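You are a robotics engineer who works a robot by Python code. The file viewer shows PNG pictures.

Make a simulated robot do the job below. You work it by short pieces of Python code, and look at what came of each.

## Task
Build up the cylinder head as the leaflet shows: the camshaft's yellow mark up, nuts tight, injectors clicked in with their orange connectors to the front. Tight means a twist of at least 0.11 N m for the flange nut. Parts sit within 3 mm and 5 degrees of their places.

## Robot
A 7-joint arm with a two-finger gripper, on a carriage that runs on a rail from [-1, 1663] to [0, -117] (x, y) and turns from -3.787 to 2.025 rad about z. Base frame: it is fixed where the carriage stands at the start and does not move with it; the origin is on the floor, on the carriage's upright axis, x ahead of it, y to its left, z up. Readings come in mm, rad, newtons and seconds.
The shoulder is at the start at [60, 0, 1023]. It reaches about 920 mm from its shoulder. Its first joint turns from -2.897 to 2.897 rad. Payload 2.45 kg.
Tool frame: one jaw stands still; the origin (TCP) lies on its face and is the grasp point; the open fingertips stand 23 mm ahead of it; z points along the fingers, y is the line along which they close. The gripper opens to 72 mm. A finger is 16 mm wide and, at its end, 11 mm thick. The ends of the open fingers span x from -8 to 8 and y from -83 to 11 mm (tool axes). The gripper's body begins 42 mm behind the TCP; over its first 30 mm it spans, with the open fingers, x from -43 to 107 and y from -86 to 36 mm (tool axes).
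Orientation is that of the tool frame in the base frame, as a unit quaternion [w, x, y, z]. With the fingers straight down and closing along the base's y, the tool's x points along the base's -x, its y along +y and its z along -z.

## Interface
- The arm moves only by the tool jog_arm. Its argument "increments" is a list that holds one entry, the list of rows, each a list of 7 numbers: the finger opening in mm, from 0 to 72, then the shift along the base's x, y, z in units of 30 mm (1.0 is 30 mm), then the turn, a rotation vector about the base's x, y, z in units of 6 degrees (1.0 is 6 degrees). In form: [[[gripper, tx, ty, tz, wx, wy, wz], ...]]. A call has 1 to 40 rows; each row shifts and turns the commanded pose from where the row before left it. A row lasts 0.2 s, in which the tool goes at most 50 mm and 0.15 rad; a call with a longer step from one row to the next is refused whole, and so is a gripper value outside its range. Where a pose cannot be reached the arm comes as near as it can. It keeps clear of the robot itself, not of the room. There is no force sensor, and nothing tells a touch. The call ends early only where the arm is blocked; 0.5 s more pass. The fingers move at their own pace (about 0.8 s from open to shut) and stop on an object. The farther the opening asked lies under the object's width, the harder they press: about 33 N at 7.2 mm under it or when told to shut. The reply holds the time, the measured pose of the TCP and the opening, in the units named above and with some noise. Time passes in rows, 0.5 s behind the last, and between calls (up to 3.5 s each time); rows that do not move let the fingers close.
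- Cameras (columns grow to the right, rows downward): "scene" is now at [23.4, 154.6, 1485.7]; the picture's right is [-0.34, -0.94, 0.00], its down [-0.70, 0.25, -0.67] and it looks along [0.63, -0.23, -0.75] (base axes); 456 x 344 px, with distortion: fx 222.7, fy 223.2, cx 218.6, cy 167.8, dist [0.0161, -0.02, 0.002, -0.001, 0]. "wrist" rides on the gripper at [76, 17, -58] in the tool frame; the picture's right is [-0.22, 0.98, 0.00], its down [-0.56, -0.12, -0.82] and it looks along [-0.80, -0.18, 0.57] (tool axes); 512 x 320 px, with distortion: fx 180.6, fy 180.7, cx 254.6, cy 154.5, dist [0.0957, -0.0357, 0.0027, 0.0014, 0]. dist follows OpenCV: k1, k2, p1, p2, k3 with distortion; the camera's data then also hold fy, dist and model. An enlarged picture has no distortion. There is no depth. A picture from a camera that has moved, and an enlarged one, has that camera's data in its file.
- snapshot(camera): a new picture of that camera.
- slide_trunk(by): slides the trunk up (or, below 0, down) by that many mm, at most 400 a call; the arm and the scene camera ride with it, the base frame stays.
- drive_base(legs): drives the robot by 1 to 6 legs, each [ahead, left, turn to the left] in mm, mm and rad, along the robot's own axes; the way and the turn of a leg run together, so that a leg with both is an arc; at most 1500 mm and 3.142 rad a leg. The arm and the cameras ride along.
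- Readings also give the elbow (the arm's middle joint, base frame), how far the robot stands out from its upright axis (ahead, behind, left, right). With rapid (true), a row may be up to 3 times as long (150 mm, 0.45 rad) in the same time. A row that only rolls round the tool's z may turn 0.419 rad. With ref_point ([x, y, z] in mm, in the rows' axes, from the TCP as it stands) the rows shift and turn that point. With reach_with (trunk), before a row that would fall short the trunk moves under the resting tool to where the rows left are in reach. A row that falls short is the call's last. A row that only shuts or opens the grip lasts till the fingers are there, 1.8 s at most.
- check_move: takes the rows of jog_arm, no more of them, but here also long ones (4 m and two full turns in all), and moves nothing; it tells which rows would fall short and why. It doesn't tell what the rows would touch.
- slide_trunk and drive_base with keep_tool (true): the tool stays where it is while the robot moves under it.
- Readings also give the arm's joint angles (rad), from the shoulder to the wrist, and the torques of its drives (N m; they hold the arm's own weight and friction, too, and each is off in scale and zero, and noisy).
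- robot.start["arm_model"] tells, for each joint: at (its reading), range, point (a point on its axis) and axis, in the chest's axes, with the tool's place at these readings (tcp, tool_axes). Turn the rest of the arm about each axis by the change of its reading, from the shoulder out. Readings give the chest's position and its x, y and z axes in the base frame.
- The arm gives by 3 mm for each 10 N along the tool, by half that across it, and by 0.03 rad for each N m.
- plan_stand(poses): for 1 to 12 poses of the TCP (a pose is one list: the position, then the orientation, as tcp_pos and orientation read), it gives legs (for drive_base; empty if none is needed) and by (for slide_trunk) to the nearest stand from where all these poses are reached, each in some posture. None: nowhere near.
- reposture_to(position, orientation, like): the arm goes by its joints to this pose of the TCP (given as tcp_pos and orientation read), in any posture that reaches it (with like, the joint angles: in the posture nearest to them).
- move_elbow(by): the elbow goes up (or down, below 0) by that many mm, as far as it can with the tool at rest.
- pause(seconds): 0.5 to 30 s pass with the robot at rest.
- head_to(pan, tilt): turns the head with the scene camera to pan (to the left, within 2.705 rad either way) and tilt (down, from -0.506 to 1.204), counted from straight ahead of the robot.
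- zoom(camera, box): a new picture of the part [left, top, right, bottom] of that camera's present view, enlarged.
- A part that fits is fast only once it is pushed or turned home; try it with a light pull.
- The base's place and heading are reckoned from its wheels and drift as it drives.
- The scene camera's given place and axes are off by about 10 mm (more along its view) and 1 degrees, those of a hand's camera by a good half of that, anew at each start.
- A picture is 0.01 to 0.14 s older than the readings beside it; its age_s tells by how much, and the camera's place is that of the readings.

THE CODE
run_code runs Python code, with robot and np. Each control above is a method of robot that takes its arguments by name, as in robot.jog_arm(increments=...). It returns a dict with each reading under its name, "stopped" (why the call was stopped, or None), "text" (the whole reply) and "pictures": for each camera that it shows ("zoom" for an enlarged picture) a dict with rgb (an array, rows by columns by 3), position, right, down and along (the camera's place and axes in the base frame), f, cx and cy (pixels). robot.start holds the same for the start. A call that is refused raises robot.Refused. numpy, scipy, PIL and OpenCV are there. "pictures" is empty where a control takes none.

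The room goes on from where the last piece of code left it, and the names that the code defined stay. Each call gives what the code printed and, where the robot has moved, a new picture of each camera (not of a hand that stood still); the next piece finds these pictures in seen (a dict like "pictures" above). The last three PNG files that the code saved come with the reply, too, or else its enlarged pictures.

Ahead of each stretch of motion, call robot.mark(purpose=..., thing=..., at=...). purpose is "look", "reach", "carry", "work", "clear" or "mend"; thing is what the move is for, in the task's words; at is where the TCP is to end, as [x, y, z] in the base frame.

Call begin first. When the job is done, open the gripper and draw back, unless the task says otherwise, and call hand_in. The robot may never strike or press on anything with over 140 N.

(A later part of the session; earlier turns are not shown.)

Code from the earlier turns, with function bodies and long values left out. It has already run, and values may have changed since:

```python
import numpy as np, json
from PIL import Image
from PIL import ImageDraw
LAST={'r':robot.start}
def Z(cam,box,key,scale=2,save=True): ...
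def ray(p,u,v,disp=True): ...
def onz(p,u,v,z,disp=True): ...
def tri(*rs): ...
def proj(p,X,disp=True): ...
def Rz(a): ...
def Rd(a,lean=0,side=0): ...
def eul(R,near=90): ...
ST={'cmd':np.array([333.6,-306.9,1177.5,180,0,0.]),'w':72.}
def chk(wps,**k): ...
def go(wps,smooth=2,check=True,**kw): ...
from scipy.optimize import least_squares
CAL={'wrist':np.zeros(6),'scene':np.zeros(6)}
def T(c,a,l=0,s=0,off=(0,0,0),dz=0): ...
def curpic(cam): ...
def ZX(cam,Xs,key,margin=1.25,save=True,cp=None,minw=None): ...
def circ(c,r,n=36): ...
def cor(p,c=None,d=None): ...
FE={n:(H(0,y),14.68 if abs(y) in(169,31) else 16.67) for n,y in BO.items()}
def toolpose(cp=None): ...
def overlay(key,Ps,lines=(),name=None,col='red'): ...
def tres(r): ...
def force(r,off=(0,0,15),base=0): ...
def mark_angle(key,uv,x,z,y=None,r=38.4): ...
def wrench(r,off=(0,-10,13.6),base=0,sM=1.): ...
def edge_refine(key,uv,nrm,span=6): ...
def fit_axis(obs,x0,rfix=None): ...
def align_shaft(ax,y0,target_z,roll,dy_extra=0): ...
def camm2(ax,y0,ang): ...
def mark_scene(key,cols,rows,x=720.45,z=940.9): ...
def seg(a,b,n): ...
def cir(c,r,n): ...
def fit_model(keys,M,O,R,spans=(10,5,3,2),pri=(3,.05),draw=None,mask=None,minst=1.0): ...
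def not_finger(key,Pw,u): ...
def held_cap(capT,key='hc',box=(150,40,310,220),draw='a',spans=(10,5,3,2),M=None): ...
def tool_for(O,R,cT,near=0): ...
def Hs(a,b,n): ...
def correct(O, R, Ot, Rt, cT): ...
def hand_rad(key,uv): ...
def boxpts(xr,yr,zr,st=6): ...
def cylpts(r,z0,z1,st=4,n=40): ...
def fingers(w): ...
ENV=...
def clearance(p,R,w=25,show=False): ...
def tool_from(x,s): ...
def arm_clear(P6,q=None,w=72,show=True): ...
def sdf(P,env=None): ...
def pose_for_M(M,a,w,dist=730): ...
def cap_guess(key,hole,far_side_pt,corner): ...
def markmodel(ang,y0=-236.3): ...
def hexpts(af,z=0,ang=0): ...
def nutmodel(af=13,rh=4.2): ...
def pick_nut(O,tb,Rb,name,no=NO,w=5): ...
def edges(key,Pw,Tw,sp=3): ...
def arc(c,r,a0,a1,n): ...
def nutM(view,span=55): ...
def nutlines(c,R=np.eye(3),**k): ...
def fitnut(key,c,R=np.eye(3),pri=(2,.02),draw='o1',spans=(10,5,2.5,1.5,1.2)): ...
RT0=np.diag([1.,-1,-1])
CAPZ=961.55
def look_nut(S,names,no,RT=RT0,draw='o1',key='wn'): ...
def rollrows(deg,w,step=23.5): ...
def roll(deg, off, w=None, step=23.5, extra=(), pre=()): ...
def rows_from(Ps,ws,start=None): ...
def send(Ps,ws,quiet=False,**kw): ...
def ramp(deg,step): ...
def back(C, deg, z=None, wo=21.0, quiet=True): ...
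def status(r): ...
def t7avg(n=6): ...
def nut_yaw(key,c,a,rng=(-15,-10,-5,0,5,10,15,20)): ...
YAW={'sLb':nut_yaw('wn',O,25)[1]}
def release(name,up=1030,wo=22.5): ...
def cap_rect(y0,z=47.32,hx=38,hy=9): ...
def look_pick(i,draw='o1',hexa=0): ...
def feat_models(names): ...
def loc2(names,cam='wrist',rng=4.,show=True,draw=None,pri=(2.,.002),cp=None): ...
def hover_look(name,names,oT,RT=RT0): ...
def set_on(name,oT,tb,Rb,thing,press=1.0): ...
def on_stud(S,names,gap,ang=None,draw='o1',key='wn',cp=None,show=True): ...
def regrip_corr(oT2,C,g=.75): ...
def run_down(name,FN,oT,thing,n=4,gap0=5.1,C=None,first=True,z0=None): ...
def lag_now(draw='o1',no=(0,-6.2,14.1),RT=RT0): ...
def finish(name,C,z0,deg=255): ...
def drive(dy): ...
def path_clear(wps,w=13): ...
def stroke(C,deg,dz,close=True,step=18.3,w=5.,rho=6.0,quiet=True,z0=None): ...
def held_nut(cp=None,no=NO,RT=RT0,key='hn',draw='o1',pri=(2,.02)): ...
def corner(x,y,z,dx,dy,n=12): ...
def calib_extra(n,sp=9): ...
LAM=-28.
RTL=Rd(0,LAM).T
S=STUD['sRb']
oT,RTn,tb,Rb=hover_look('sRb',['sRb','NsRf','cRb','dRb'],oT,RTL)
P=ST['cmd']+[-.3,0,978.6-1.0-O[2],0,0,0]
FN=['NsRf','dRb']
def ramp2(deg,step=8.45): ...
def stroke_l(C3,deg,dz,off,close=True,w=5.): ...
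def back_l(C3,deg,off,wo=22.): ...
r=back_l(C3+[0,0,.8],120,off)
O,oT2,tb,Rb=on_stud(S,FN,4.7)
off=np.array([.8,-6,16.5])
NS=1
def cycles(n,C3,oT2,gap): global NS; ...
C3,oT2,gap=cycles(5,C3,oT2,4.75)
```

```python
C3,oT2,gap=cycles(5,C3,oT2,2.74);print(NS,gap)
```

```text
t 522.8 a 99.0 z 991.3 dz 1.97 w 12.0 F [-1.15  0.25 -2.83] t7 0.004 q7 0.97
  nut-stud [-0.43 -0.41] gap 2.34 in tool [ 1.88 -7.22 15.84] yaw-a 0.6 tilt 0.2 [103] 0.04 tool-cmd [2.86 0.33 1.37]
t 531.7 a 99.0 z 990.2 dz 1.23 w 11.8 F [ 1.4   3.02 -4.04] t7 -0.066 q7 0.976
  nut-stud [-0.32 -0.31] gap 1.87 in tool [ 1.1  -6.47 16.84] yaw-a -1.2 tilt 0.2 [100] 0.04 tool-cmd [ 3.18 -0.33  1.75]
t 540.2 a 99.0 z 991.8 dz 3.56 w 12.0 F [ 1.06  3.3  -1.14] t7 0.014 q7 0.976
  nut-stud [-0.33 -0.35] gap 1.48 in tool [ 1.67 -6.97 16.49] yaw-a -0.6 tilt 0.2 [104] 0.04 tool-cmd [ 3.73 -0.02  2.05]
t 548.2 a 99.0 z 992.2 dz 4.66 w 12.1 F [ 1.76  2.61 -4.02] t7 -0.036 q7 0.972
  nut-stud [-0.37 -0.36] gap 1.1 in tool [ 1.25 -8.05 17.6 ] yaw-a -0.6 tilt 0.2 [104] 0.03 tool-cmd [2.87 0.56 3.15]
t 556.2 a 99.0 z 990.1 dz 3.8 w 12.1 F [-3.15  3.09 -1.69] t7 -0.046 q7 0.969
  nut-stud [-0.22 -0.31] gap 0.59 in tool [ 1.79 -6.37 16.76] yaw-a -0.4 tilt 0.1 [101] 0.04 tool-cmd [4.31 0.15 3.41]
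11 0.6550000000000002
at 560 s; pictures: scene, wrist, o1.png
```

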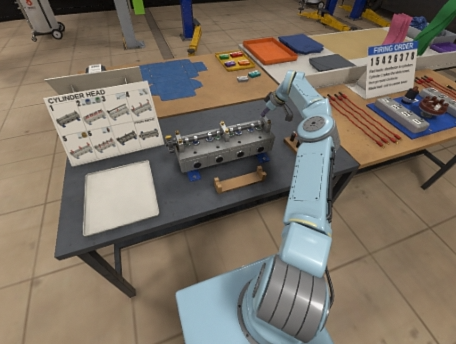

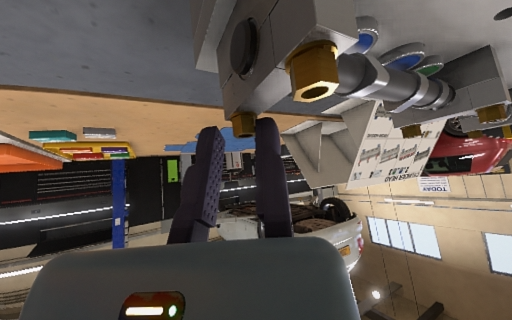

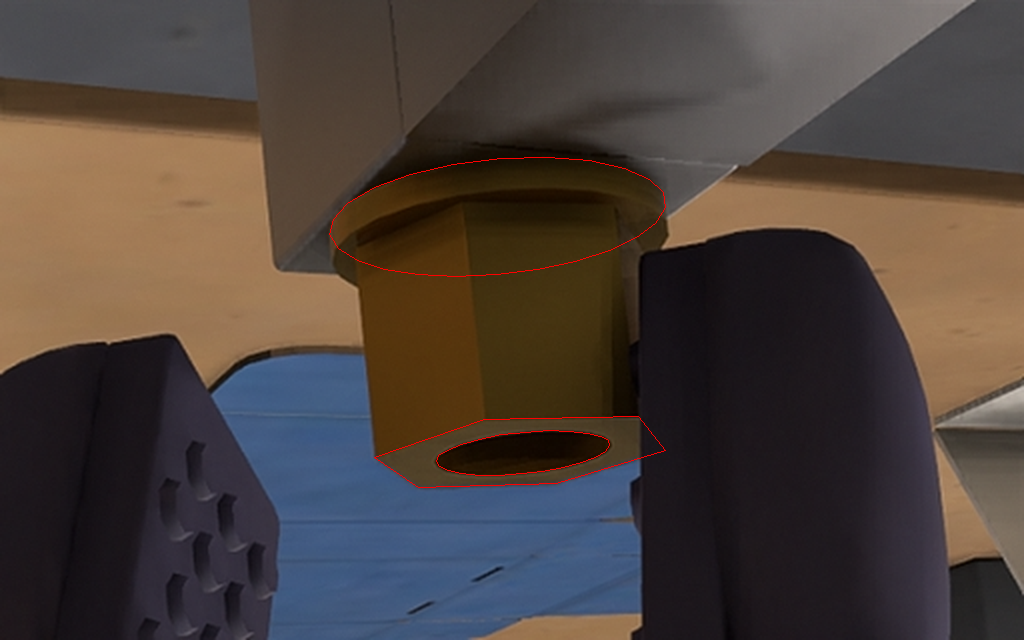

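```python
C3=C3+.7*Rd(*ST['cmd'][3:])@(oT2-[off[0],-7.2,off[2]])
r,C3=stroke_l(C3,85,-.3,off);status(r)
r=back_l(C3,60,off)
O,oT2,tb,Rb=on_stud(S,['NsRf','dRb','inj4'],.3,show=True,draw='o2')
assert np.linalg.norm(oT2-[off[0],-7.2,off[2]])<2.5
C3=C3+.7*Rd(*ST['cmd'][3:])@(oT2-[off[0],-7.2,off[2]])
r,C3=stroke_l(C3,59,-.15,off);status(r)
L=lag_now(no=off+[0,-.2,0]);print('lag',L)
```

```text
t 563.6 a 134.0 z 991.0 dz 5.49 w 12.1 F [ 1.33  3.09 -0.21] t7 0.064 q7 0.686
loc2 [ 1.88 -0.34  0.41] [-0.06 -0.04  0.02] {'NsRf': (35, 60), 'dRb': (4, 24)}
  nut-stud [-0.27 -0.11] gap 0.26 in tool [ 1.28 -6.42 16.57] yaw-a -0.3 tilt 0.1 [101] 0.07 tool-cmd [ 4.49 -0.17  3.43]
t 568.8 a 135.0 z 990.2 dz 5.04 w 12.5 F [ 3.14  1.63 -0.04] t7 0.234 q7 0.661
lag (np.float64(4.9), np.float64(140.87223898098296), [85], 0.03)
at 569 s; pictures: scene, wrist, o2.png, o1.png
```

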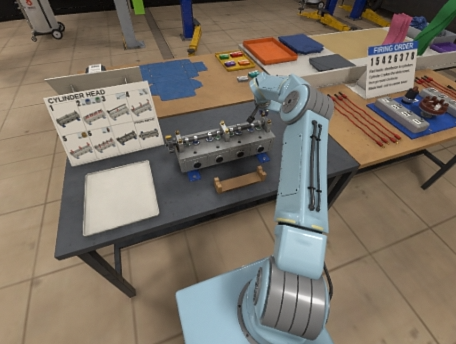

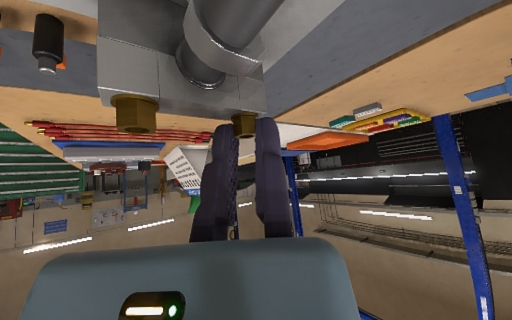

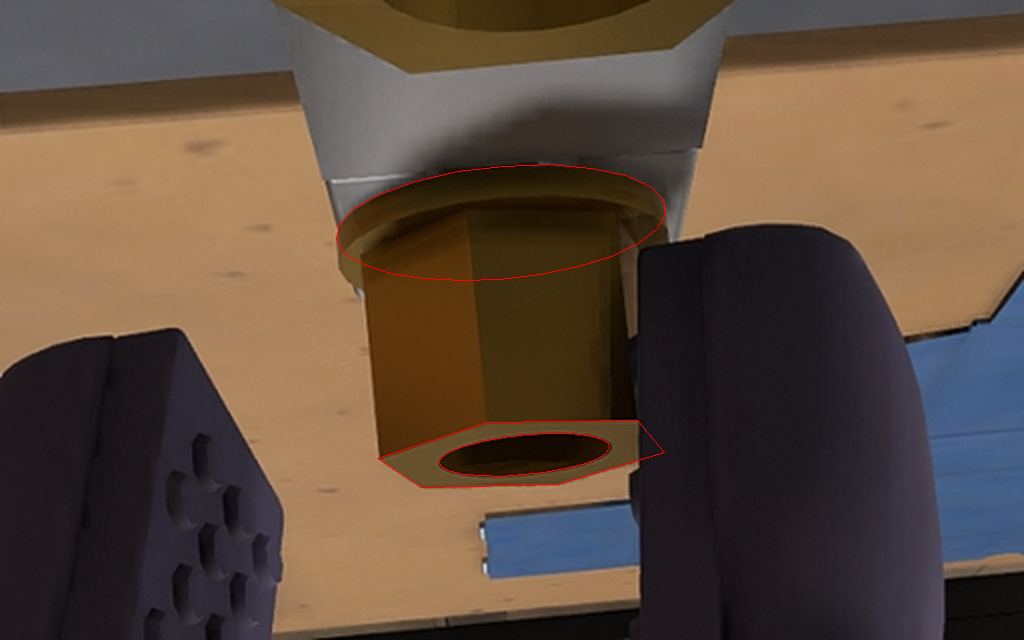

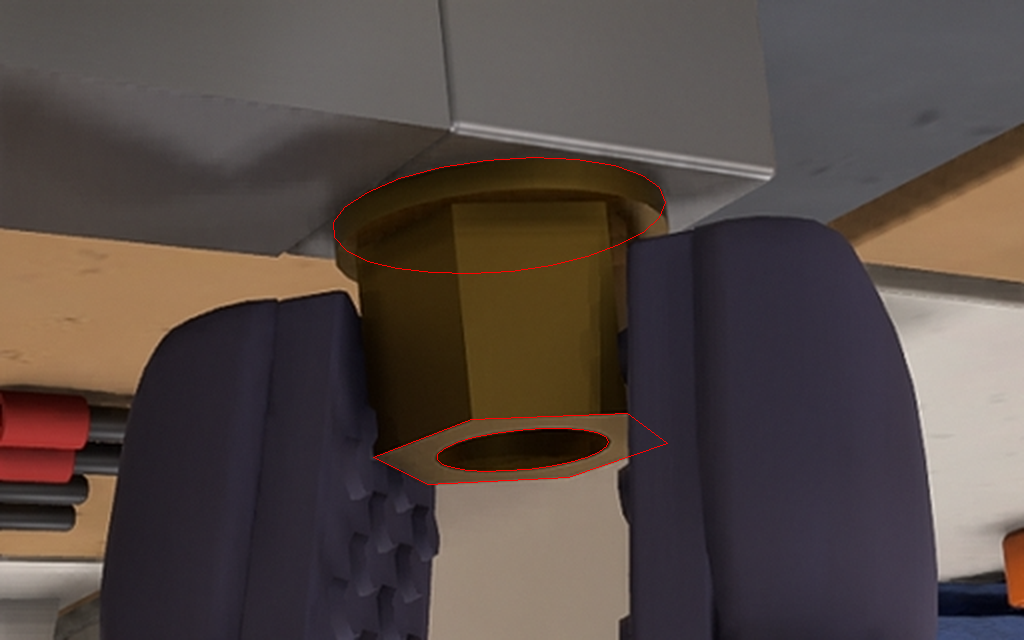

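```python
YAW['sRb']=L[1]
cp=loc2(['NsRf','cRf']) if False else curpic('wrist')
Z('wrist',[0,0,130,85],'w54inj')
iobs={'s0inj':[(366,203),(446,266),(529,334),(618,406)],'w0inj':[(620,568),(548,493),(465,409),(370,311)],'w34inj':[(551,190),(539,341),(528,465),(520,570)],'w51inj':[(532,269),(429,405),(356,502),(304,572)]}
INJ=[]
for i in range(4):
    X_,e=tri(*[ray(cor(k),*iobs[k][i]) for k in iobs]);print(X_,e);INJ.append(X_)
INJ=np.array(INJ)
overlay('s51',INJ,name='o1');overlay('w51inj',INJ,name='o2')
print(CAL['scene'])
```

```text
[ 683.89 -587.25  877.39] [0.19, 0.82, 0.91, 0.35]
[ 633.94 -591.24  877.02] [0.48, 0.56, 1.02, 0.54]
[ 583.87 -594.66  877.15] [0.33, 0.79, 1.08, 0.12]
[ 534.   -598.3   877.19] [0.3, 0.48, 0.98, 0.23]
[ -4.25   6.37 -11.92  -0.01   0.01  -0.01]
at 569 s; pictures: w54inj.png, o1.png, o2.png
```

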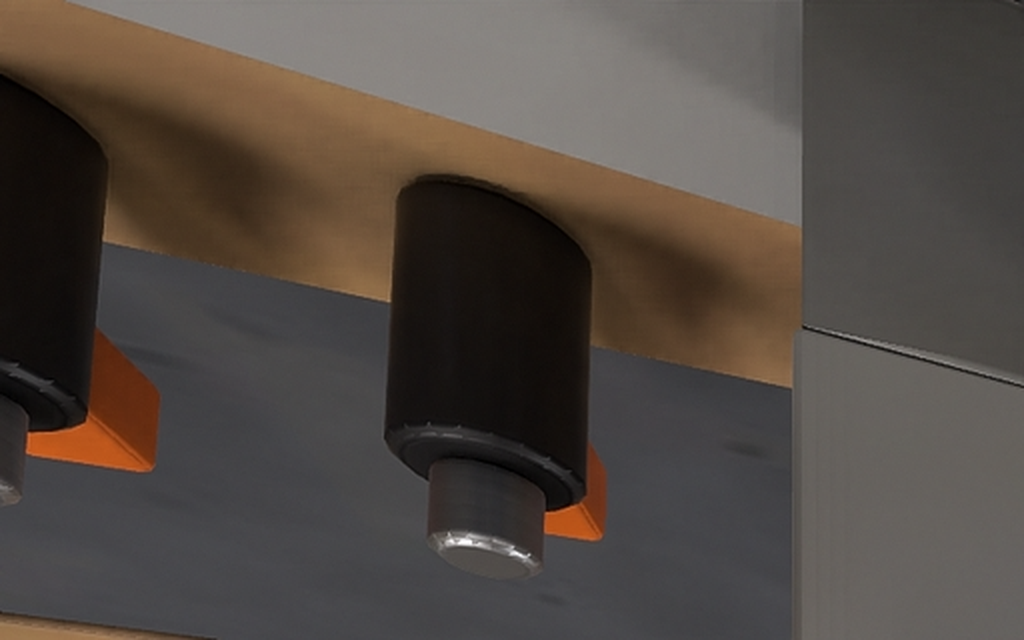

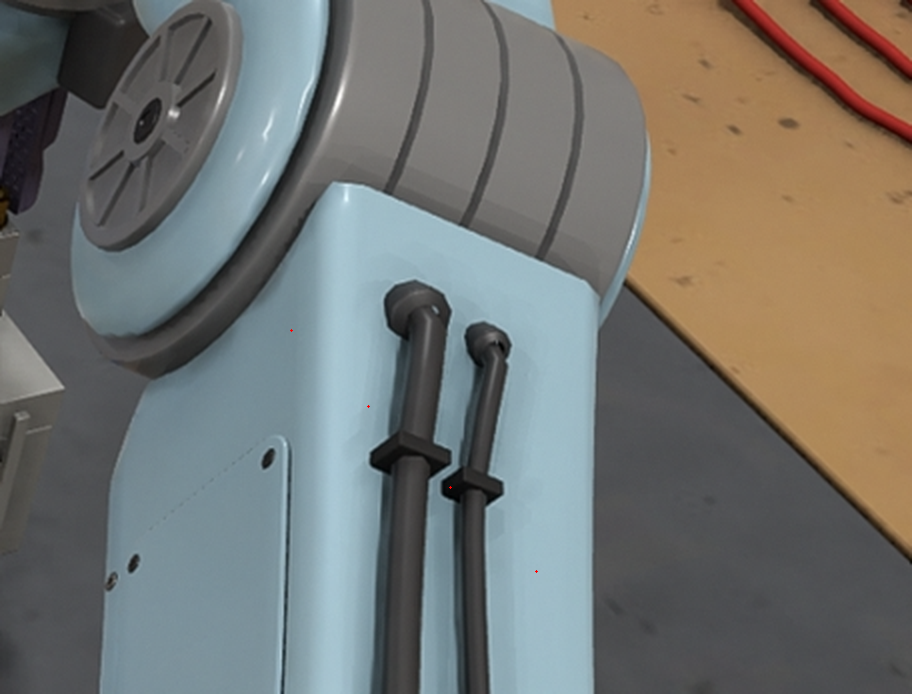

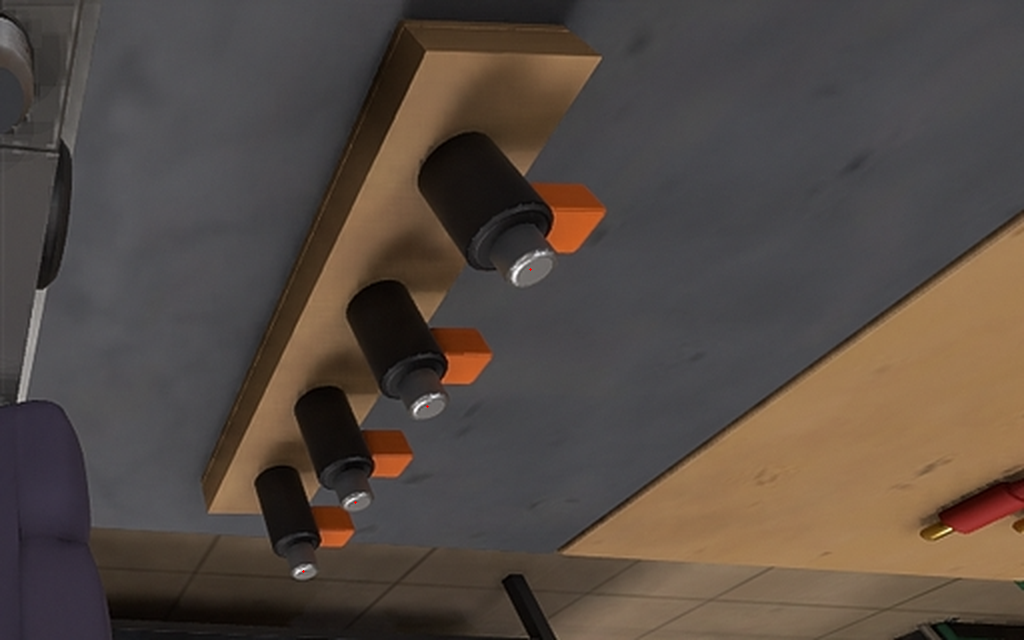

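```python
ID=dict(rp=5.5,lp=12.,rb=10.,lb=36.,c0=-16.,c1=-28.,cw=6.,cl=21.)
def injlines(top,yaw,R=None,D=ID):
    R=Rz(np.radians(yaw)) if R is None else R;cl=lambda z,r:circ([0,0,z],r,24)[list(range(24))+[0]]
    L=[cl(0,D['rp']),cl(-D['lp'],D['rp']),cl(-D['lp'],D['rb']),cl(-D['lp']-D['lb'],D['rb'])]
    for z in (D['c0'],D['c1']): L.append(np.array([[8,-D['cw'],z],[D['cl'],-D['cw'],z],[D['cl'],D['cw'],z],[8,D['cw'],z]]))
    for s in (-1,1): L.append(np.array([[D['cl'],s*D['cw'],D['c0']],[D['cl'],s*D['cw'],D['c1']]]))
    return [l@R.T+top for l in L]
for k,nm in [('w51a','o1'),('w34inj','o2'),('w0inj','o3')]:
    overlay(k,[],sum([injlines(t,-85.8) for t in INJ],[]),name=nm,col='cyan')
```

```text
at 569 s; pictures: o1.png, o2.png, o3.png
```

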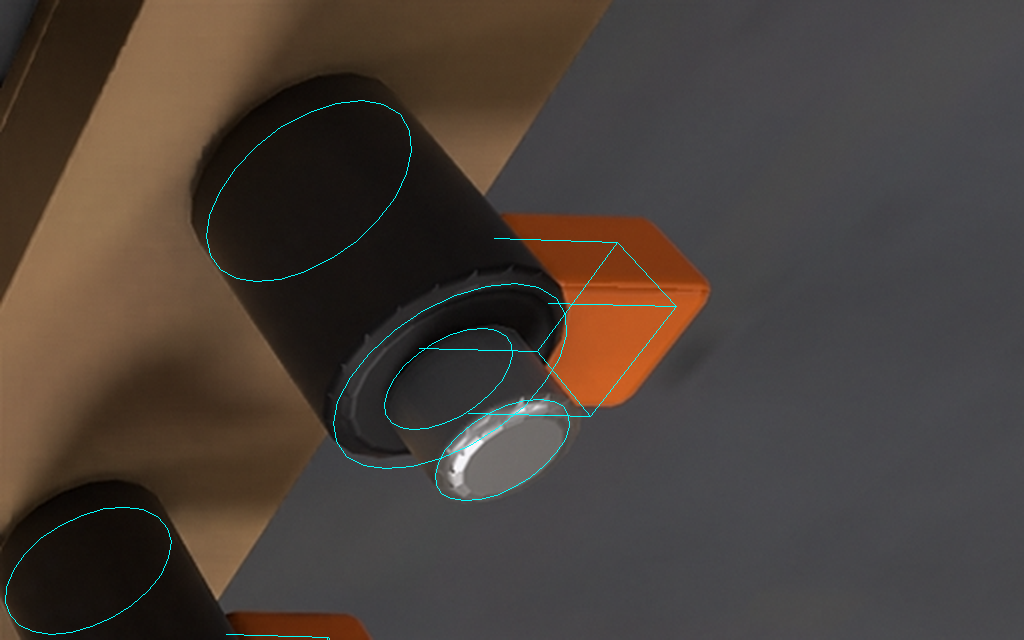

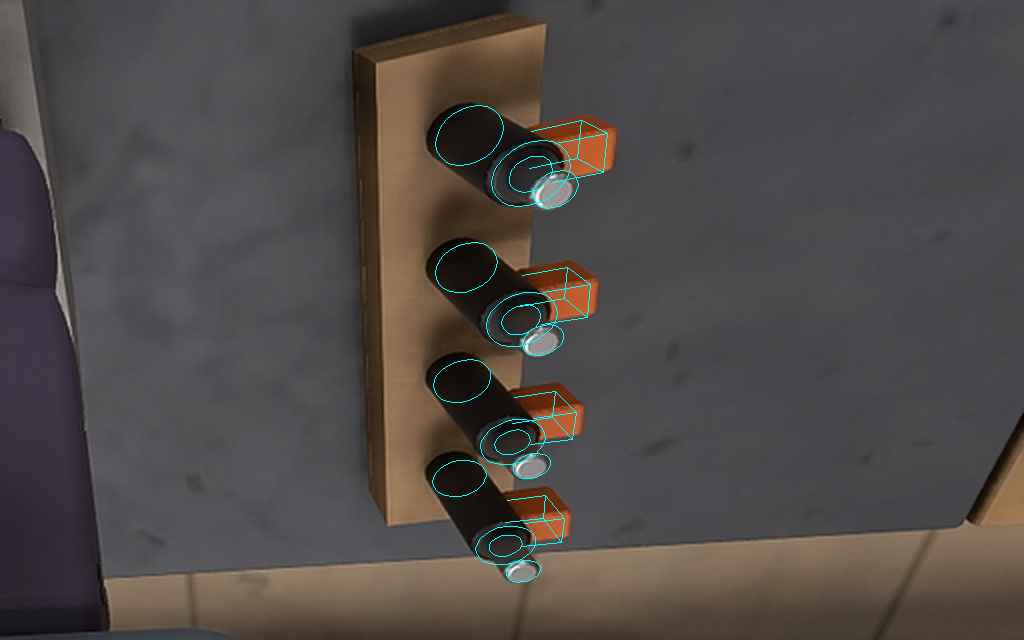

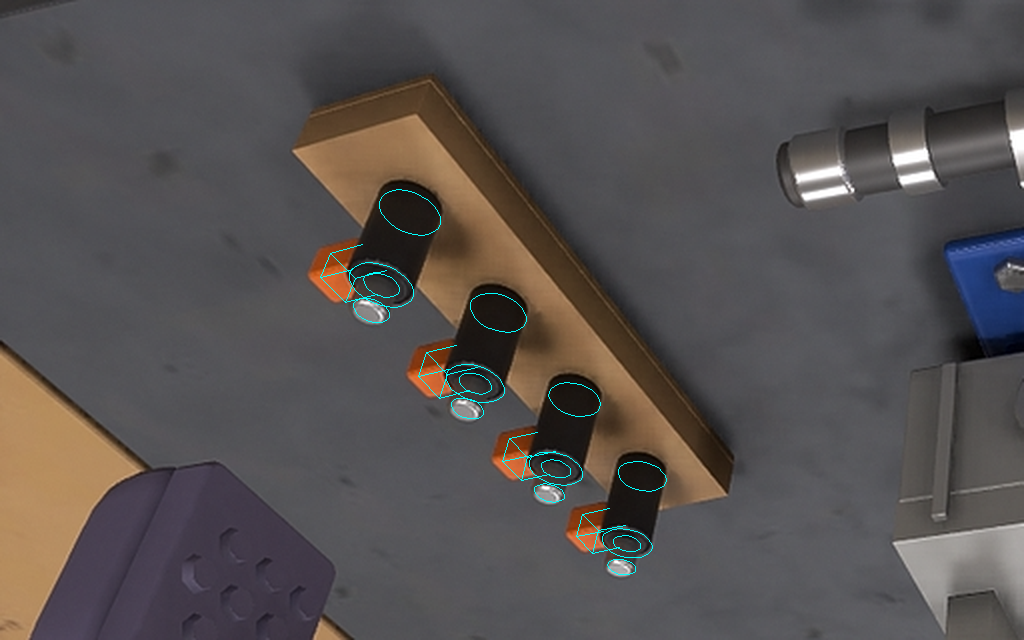

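```python
for a_,b_ in [((709,288),(616,127)),((620,406),(613,170)),((647,217),(588,114))]:
    X_,e=tri(ray(cor('w51a'),*a_),ray(cor('w34inj'),*b_));print((X_-INJ[0])@Rz(np.radians(-85.8)),e)
for (u,v) in [(354,51),(377,63),(546,24),(388,525)]: print(onz(cor('w34inj'),u,v,825))
ch=np.array(LAST['r']['chest position']);q0=np.array(LAST['r']['joint angles']);sh=ch+[60,0,0]
IO=np.array([0,-9.6,-11.])
def wd(P): return round(float(np.linalg.norm(P[:3]-181.6*Rd(*P[3:])[:,2]-sh)),1)
for i in range(4):
    print('inj',i,[(lam,wd(T(INJ[i]-[0,0,23],274,lam,0,(0,-12,12))),wd(T(INJ[i]+[0,0,30],274,lam,0,(0,-12,12)))) for lam in (0,8,12,20,24,28)])
for n in ['inj1','inj2','inj3','inj4']:
    print(n,FE[n],[(lam,wd(T(FE[n][0]+[0,0,29],180,lam,0,(0,-9.6,12))),wd(T(FE[n][0]+[0,0,70],180,lam,0,(0,-9.6,12)))) for lam in (0,12,28)])
```

```text
[ 23.19   7.47 -16.38] [0.28, 0.28]
[ 23.93  -5.69 -16.72] [0.49, 0.49]
[ 23.52   7.46 -29.57] [0.39, 0.39]
[ 717.06 -552.26  825.  ]
[ 711.91 -559.38  825.  ]
[ 715.14 -607.75  825.  ]
[ 505.86 -574.1   825.  ]
inj 0 [(0, 776.6, 774.8), (8, 759.1, 757.1), (12, 750.8, 748.6), (20, 735.2, 732.5), (24, 728.1, 724.9), (28, 721.5, 717.8)]
inj 1 [(0, 740.5, 738.5), (8, 722.1, 719.9), (12, 713.3, 711.0), (20, 696.9, 693.9), (24, 689.4, 686.0), (28, 682.4, 678.5)]
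inj 2 [(0, 705.5, 703.5), (8, 686.2, 683.9), (12, 676.9, 674.5), (20, 659.6, 656.5), (24, 651.7, 648.1), (28, 644.3, 640.2)]
inj 3 [(0, 672.8, 670.7), (8, 652.5, 650.1), (12, 642.8, 640.2), (20, 624.5, 621.2), (24, 616.1, 612.3), (28, 608.2, 603.9)]
inj1 (array([664.61, -85.9 , 914.23]), 7.36) [(0, 607.4, 611.2), (12, 647.3, 650.6), (28, 697.2, 699.2)]
inj2 (array([ 664.78, -185.9 ,  914.23]), 7.36) [(0, 609.7, 613.4), (12, 649.4, 652.7), (28, 699.2, 701.2)]
inj3 (array([ 664.96, -285.9 ,  914.23]), 7.36) [(0, 628.0, 631.7), (12, 666.7, 669.9), (28, 715.3, 717.2)]
inj4 (array([ 665.13, -385.9 ,  914.23]), 7.36) [(0, 661.2, 664.7), (12, 698.1, 701.1), (28, 744.6, 746.5)]
at 569 s; pictures: none, as the robot has not moved
```

```python
ID.update(rp=5.7,lp=12.,rb=10.,lb=40.,c0=-16.5,c1=-30.,cw=6.8,cl=24.)
for i in range(4): ENV['I%d'%i]=((INJ[i][0]-10,INJ[i][0]+10),(INJ[i][1]-24,INJ[i][1]+10),(799,877.5))
wps=release('flange nut 6')
r=go(wps+[(wps[-1][0]+[0,0,20,0,0,0],22.5,20)],smooth=1)
tb,Rb=toolpose();print(tb-ST['cmd'][:3]);ST['cmd'][:3]=tb+[.5,0,.8]
G=np.array([0,-9.6,12.])
Pg=T(INJ[3]-[0,0,23],276,0,0,G+[0,-3.5,0])
robot.mark(purpose='reach',thing='injector 1',at=[float(x) for x in Pg[:3]])
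wps=[(np.r_[690,-480,1025,165,-20,0],29),(np.r_[Pg[0]+15,Pg[1]+12,Pg[2]+85,260,-2,0],29),(Pg+[0,0,46,0,0,0],29,22)]
print(chk(wps+[(Pg,None)]),path_clear(wps,29));assert min(path_clear(wps,29))>8
r=go(wps)
cp=curpic('wrist');ZX('wrist',np.concatenate(injlines(INJ[3],-84)),'wi',cp=cp,save=False)
overlay('wi',[],injlines(INJ[3],-84),name='o1',col='cyan')
```

```text
t 570.0 meas [ 747.5 -425.4 1023.7] [135.27 -28.19   0.42] err [ 2.54 -0.9   4.54  0.27 -0.19  0.42] w 22.5 stop None
   q [0.607, 1.073, 0.562, 0.986, -1.194, 0.998, 0.614] tau [1.1, -28.8, 3.38, -7.74, -0.44, -0.25, -0.04] chest [-0.9, -112.8, 1103.2]
[3.15 0.48 4.03]
('every row is in reach', 24) [26.0, 40.5, 11.9]
t 574.8 meas [ 520.8 -600.9  912.6] [276.49  -0.01  -0.16] err [-0.17 -1.23  0.41  0.49 -0.01 -0.16] w 28.2 stop None
   q [1.164, 1.276, 0.874, 1.052, -1.316, 1.386, -2.431] tau [0.89, -28.38, 5.42, -5.51, 0.02, -0.01, 0.07] chest [-0.7, -113.1, 1103.9]
at 575 s; pictures: scene, wrist, o1.png
```

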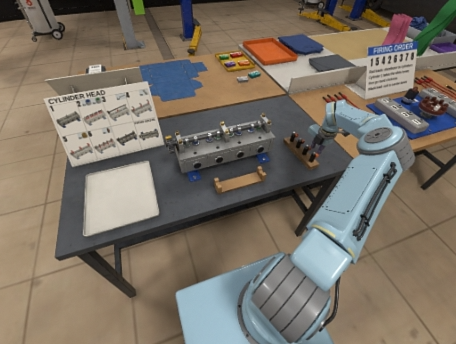

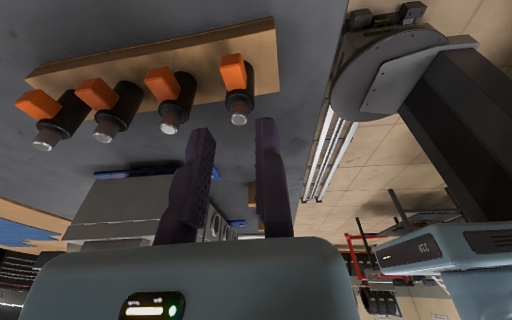

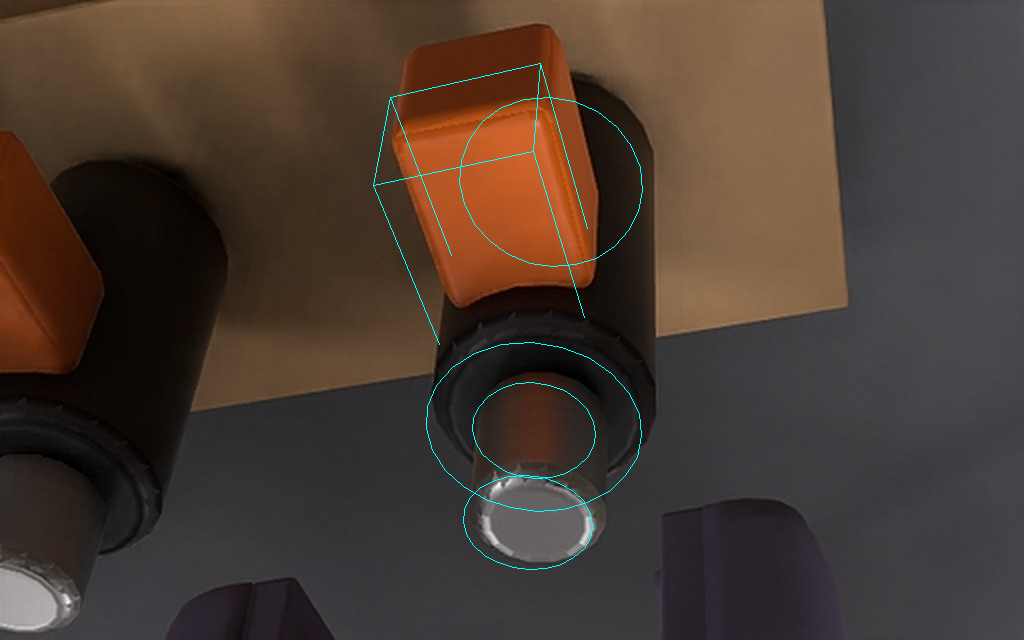

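```python
for i in range(3): ZX('wrist',np.concatenate(injlines(INJ[i],-84)),'wi%d'%i,cp=cp,save=False)
# hand-picked points: top centre, connector top outer corners (+y,-y), bottom outer corners
pts={'wi':(3,{'t':(537,521),'T+':(395,135),'T-':(542,105),'B+':(407,48),'B-':(553,26)}),
     'w51a':(0,{'t':(515,457),'T+':(711,288),'T-':(620,408),'B+':(647,217)}),
     'w34inj':(0,{'t':(551,190),'T+':(617,127),'T-':(614,171),'B+':(588,113)})}
def mp(x,yaw): 
    cl,cw,c0,c1=x;R=Rz(np.radians(yaw));return {k:R@np.array(v) for k,v in {'t':(0,0,0),'T+':(cl,cw,c0),'T-':(cl,-cw,c0),'B+':(cl,cw,c1),'B-':(cl,-cw,c1)}.items()}
def f(x):
    res=[]
    for j,(k,(i,o)) in enumerate(pts.items()):
        m=mp(x[:4],x[4 if i==3 else 5]);d=x[6+3*j:9+3*j]
        for n,u in o.items(): res+=list((proj(cor(k),INJ[i]+d+m[n])[0]-u)/2)
        res+=list(d/1.5)
    return np.array(res)
o=least_squares(f,np.r_[24,7,-17,-30,-84,-84,np.zeros(9)]);print(o.x,np.round(o.fun,1))
ID.update(cl=o.x[0],cw=o.x[1],c0=o.x[2],c1=o.x[3],lp=13.5,lb=39)
overlay('wi',[],injlines(INJ[3]+o.x[6:9],o.x[4]),name='o1',col='cyan');overlay('w51a',[],injlines(INJ[0]+o.x[9:12],o.x[5]),name='o2',col='cyan');overlay('wi1',[],injlines(INJ[1]+o.x[6:9],o.x[4]),name='o3',col='cyan')
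```

```text
[ 25.71   6.44 -20.27 -33.77 -85.89 -86.74  -0.62   0.37  -0.69   0.05  -0.84   0.76  -0.42   0.28   0.44] [-0.5  0.  -1.  -0.3  1.3  0.7  1.1  1.1 -0.9 -1.6 -0.4  0.2 -0.5 -0.8 -0.4  1.2  0.5 -0.6 -0.9  0.1  0.7  0.  -0.6  0.5  1.9  0.9 -0.1 -0.2 -1.5 -1.2 -0.4
  0.2 -0.3  0.2  0.3]
at 575 s; pictures: o1.png, o2.png, o3.png
```

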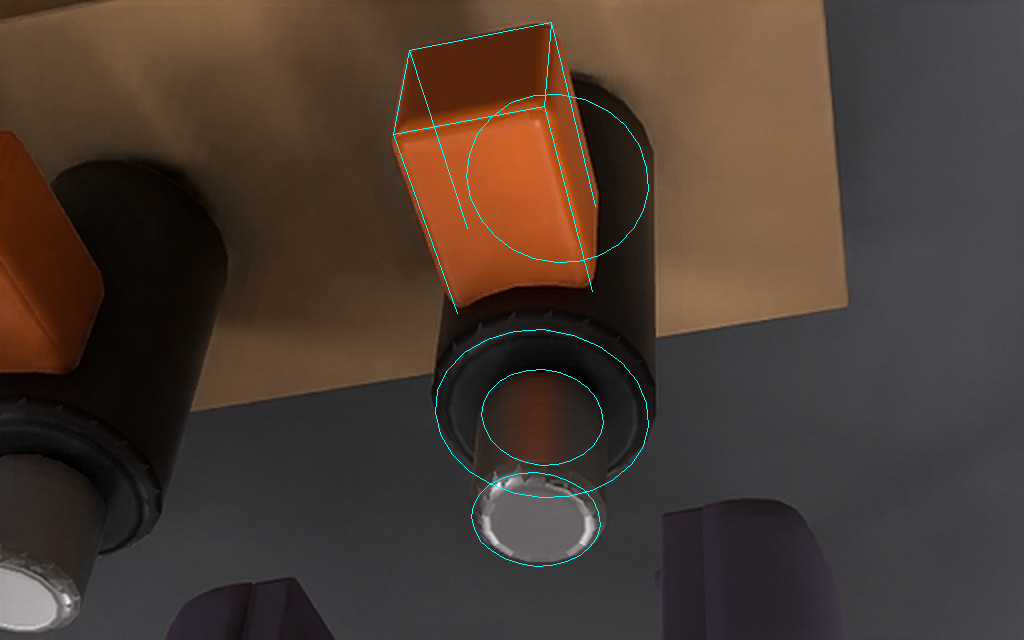

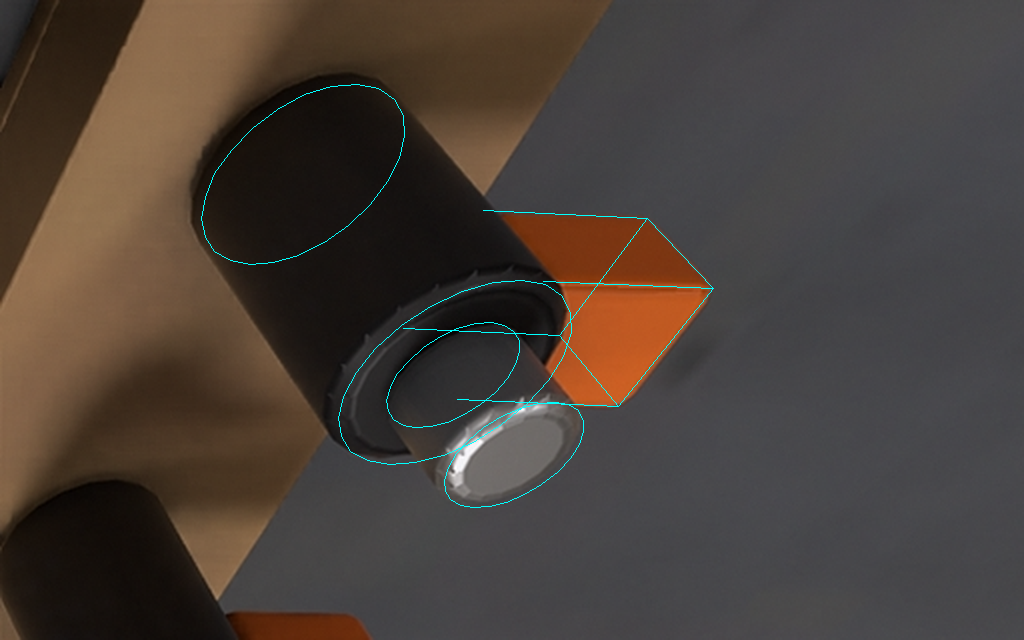

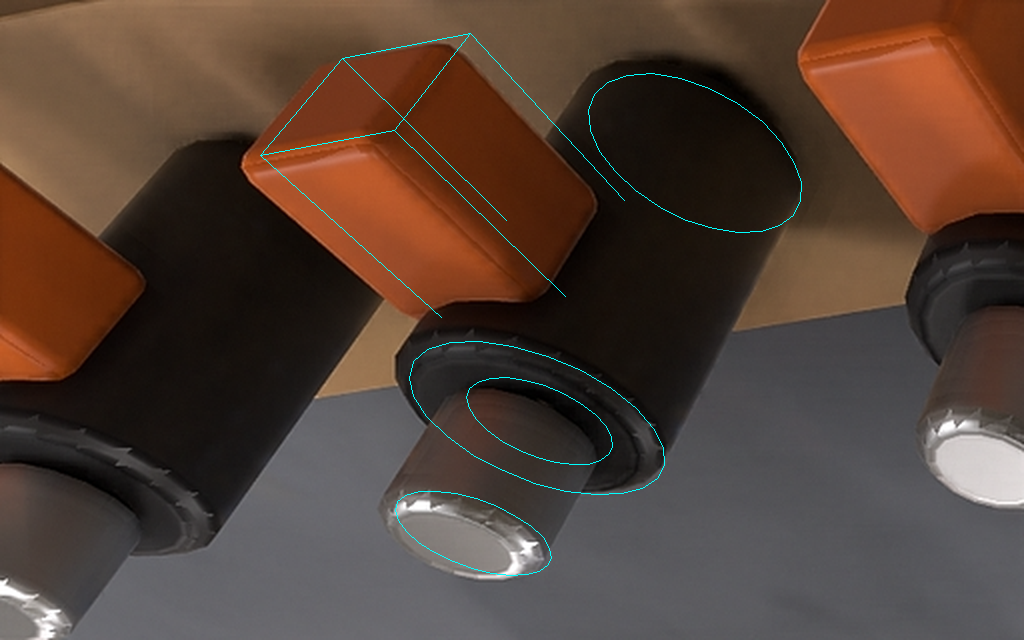

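```python
ID.update(rp=6.2,lp=14.5,rb=10.5,lb=39.5,c0=-20,c1=-33.7,cw=6.5,cl=25.6)
G=np.array([0,-10.1,12.]);GD=25.   # grip point on the axis, GD below the top
def pick_inj(top,yaw,tb,Rb,name,lam=0):
    c0=ST['cmd'].copy();e=eul(Rb,c0[3])-c0[3:];dp=tb-c0[:3]
    P=T(top-[0,0,GD],yaw%360,lam,0,G)-np.r_[dp,e];ty=Rd(*P[3:])[:,1]
    robot.mark(purpose='reach',thing=name,at=[float(x) for x in P[:3]])
    r=go([(P+[*(ty*2.8+[0,0,8]),0,0,0],None,16),(P+[*(ty*2.5),0,0,0],None,8),(P+[*(ty*.2),0,0,0],13,1.2)],smooth=1)
    return r
tb,Rb=toolpose(cp)
r=pick_inj(INJ[3]+o.x[6:9],-85.9,tb,Rb,'injector 1');print(force(r))
cp=curpic('wrist');Z('wrist',[150,40,350,240],'wi')
assert 19<r['width']<22
c0=ST['cmd'].copy()
robot.mark(purpose='carry',thing='injector 1',at=[float(x) for x in T(FE['inj1'][0]+[0,0,54-GD],180,0,0,G)[:3]])
r=go([(c0+[0,0,6,0,0,0],None,6),(c0+[0,0,42,0,0,0],None,12)],smooth=1);print(force(r))
Z('wrist',[170,30,330,190],'wi2');tb,Rb=toolpose()
ZX('scene',np.r_[circ(tb+[0,0,20],30),circ(tb-[0,0,70],30)],'s55')
```

```text
t 576.8 meas [ 523.1 -599.1  863.4] [274.05  -0.01  -0.16] err [ 0.11 -1.96 -0.79  0.34 -0.   -0.17] w 19.7 stop None
   q [1.148, 1.346, 0.841, 1.042, -1.314, 1.307, -2.353] tau [1.37, -28.42, 5.83, -5.1, 0.0, 0.04, 0.02] chest [-0.8, -113.2, 1103.8]
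(array([ 0.54, -0.33,  0.2 ]), 1.3)
t 578.0 meas [ 521.6 -596.4  905.3] [274.05  -0.01  -0.16] err [-1.39  0.74 -0.89  0.34 -0.   -0.17] w 19.7 stop None
   q [1.152, 1.274, 0.845, 1.059, -1.285, 1.358, -2.382] tau [0.85, -29.02, 5.9, -5.78, 0.0, 0.13, -0.07] chest [-0.7, -113.3, 1103.8]
(array([ 0.77, -0.59, -1.12]), 2.5)
at 578 s; pictures: scene, wrist, wi.png, wi2.png, s55.png
```

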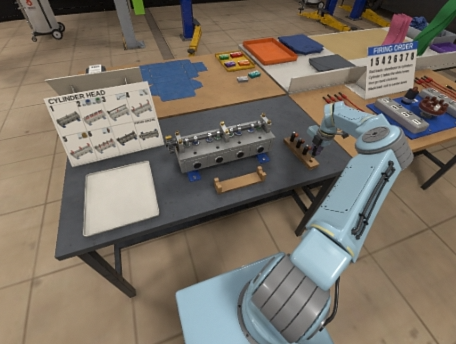

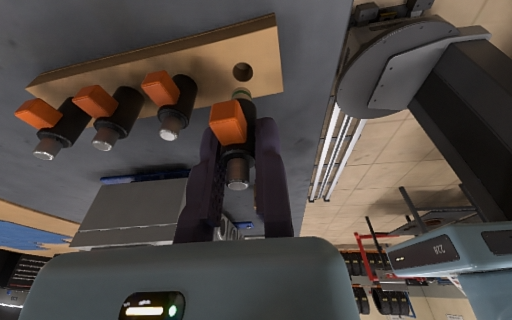

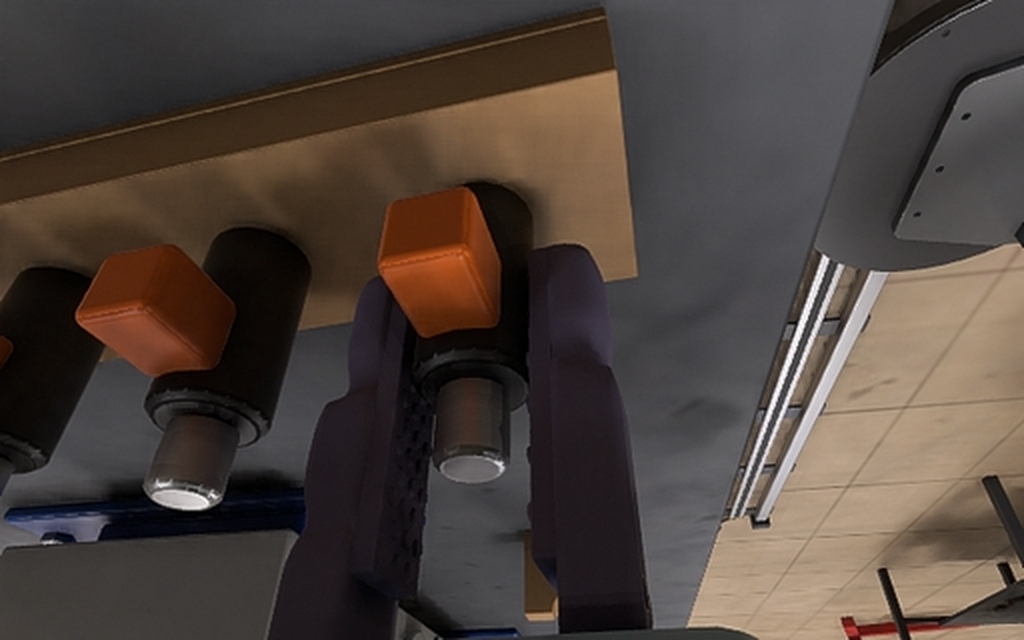

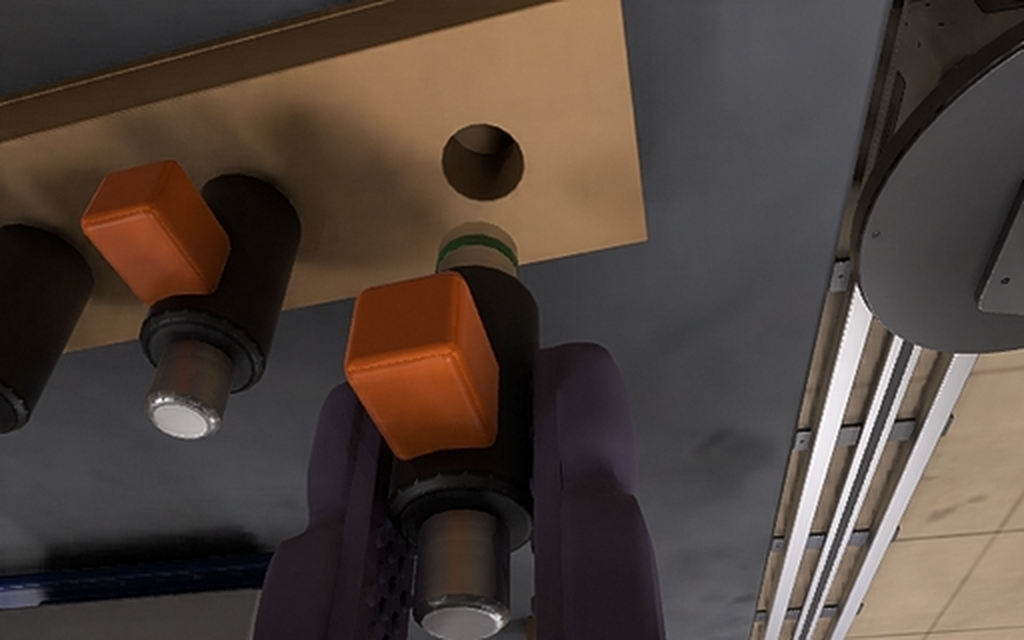

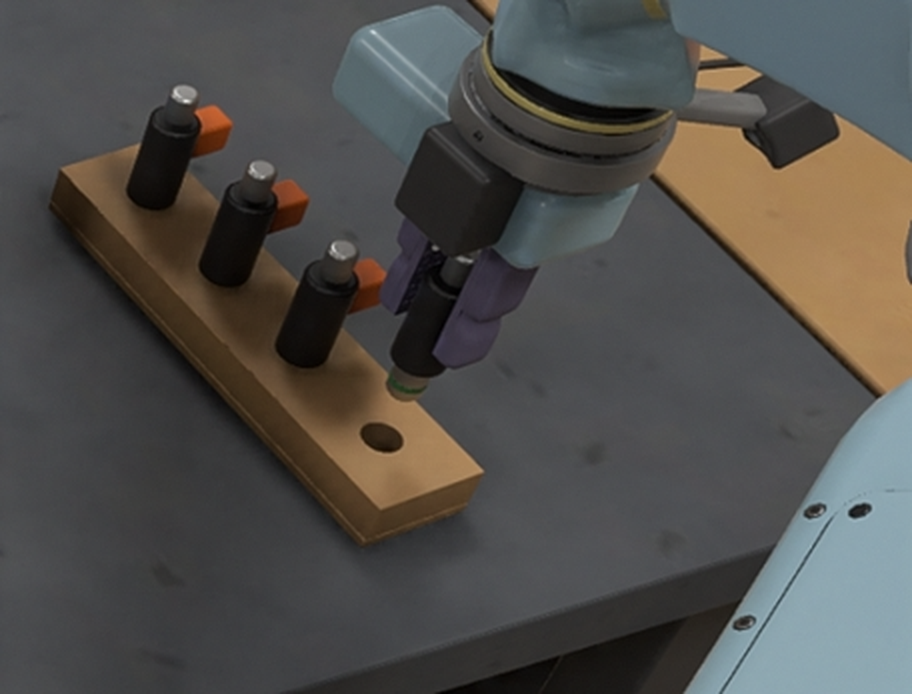

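```python
cp=curpic('wrist');tb,Rb=toolpose(cp)
top=tb+Rb@(G-[0,0,GD]);RI=Rb@RT0
ID.update(rn=7.,ln=20.)
def injlines2(top,R,D=ID):
    cl=lambda z,r:circ([0,0,z],r,24)[list(range(24))+[0]]
    return injlines(top,0,R,D)+[cl(-D['lp']-D['lb']-D['ln'],D['rn'])@R.T+top]
ZX('wrist',np.concatenate(injlines2(top,RI)),'wj',cp=cp,save=False,margin=1.1);overlay('wj',[],injlines2(top,RI),name='o1',col='cyan')
ZX('wrist',np.r_[circ(top-[0,0,74],9),circ(top-[0,0,50],12)],'wk',cp=cp,save=False);overlay('wk',[],injlines2(top,RI)[3:4]+injlines2(top,RI)[-1:],name='o2',col='cyan')
p=cor('s55');u=proj(p,top-[0,0,40])[0]
I=Image.fromarray(p['rgb']).resize((912*3,p['rgb'].shape[0]*6),Image.BICUBIC);d=ImageDraw.Draw(I)
for L in injlines2(top,RI)[:4]+injlines2(top,RI)[-1:]+injlines(INJ[2],-86): d.line([tuple(x) for x in (proj(p,L)+.5)*3-.5],fill='cyan')
c=(u+.5)*3;I.crop((int(c[0]-550),int(c[1]-350),int(c[0]+350),int(c[1]+450))).save('o3.png')
```

```text
at 578 s; pictures: o1.png, o2.png, o3.png
```

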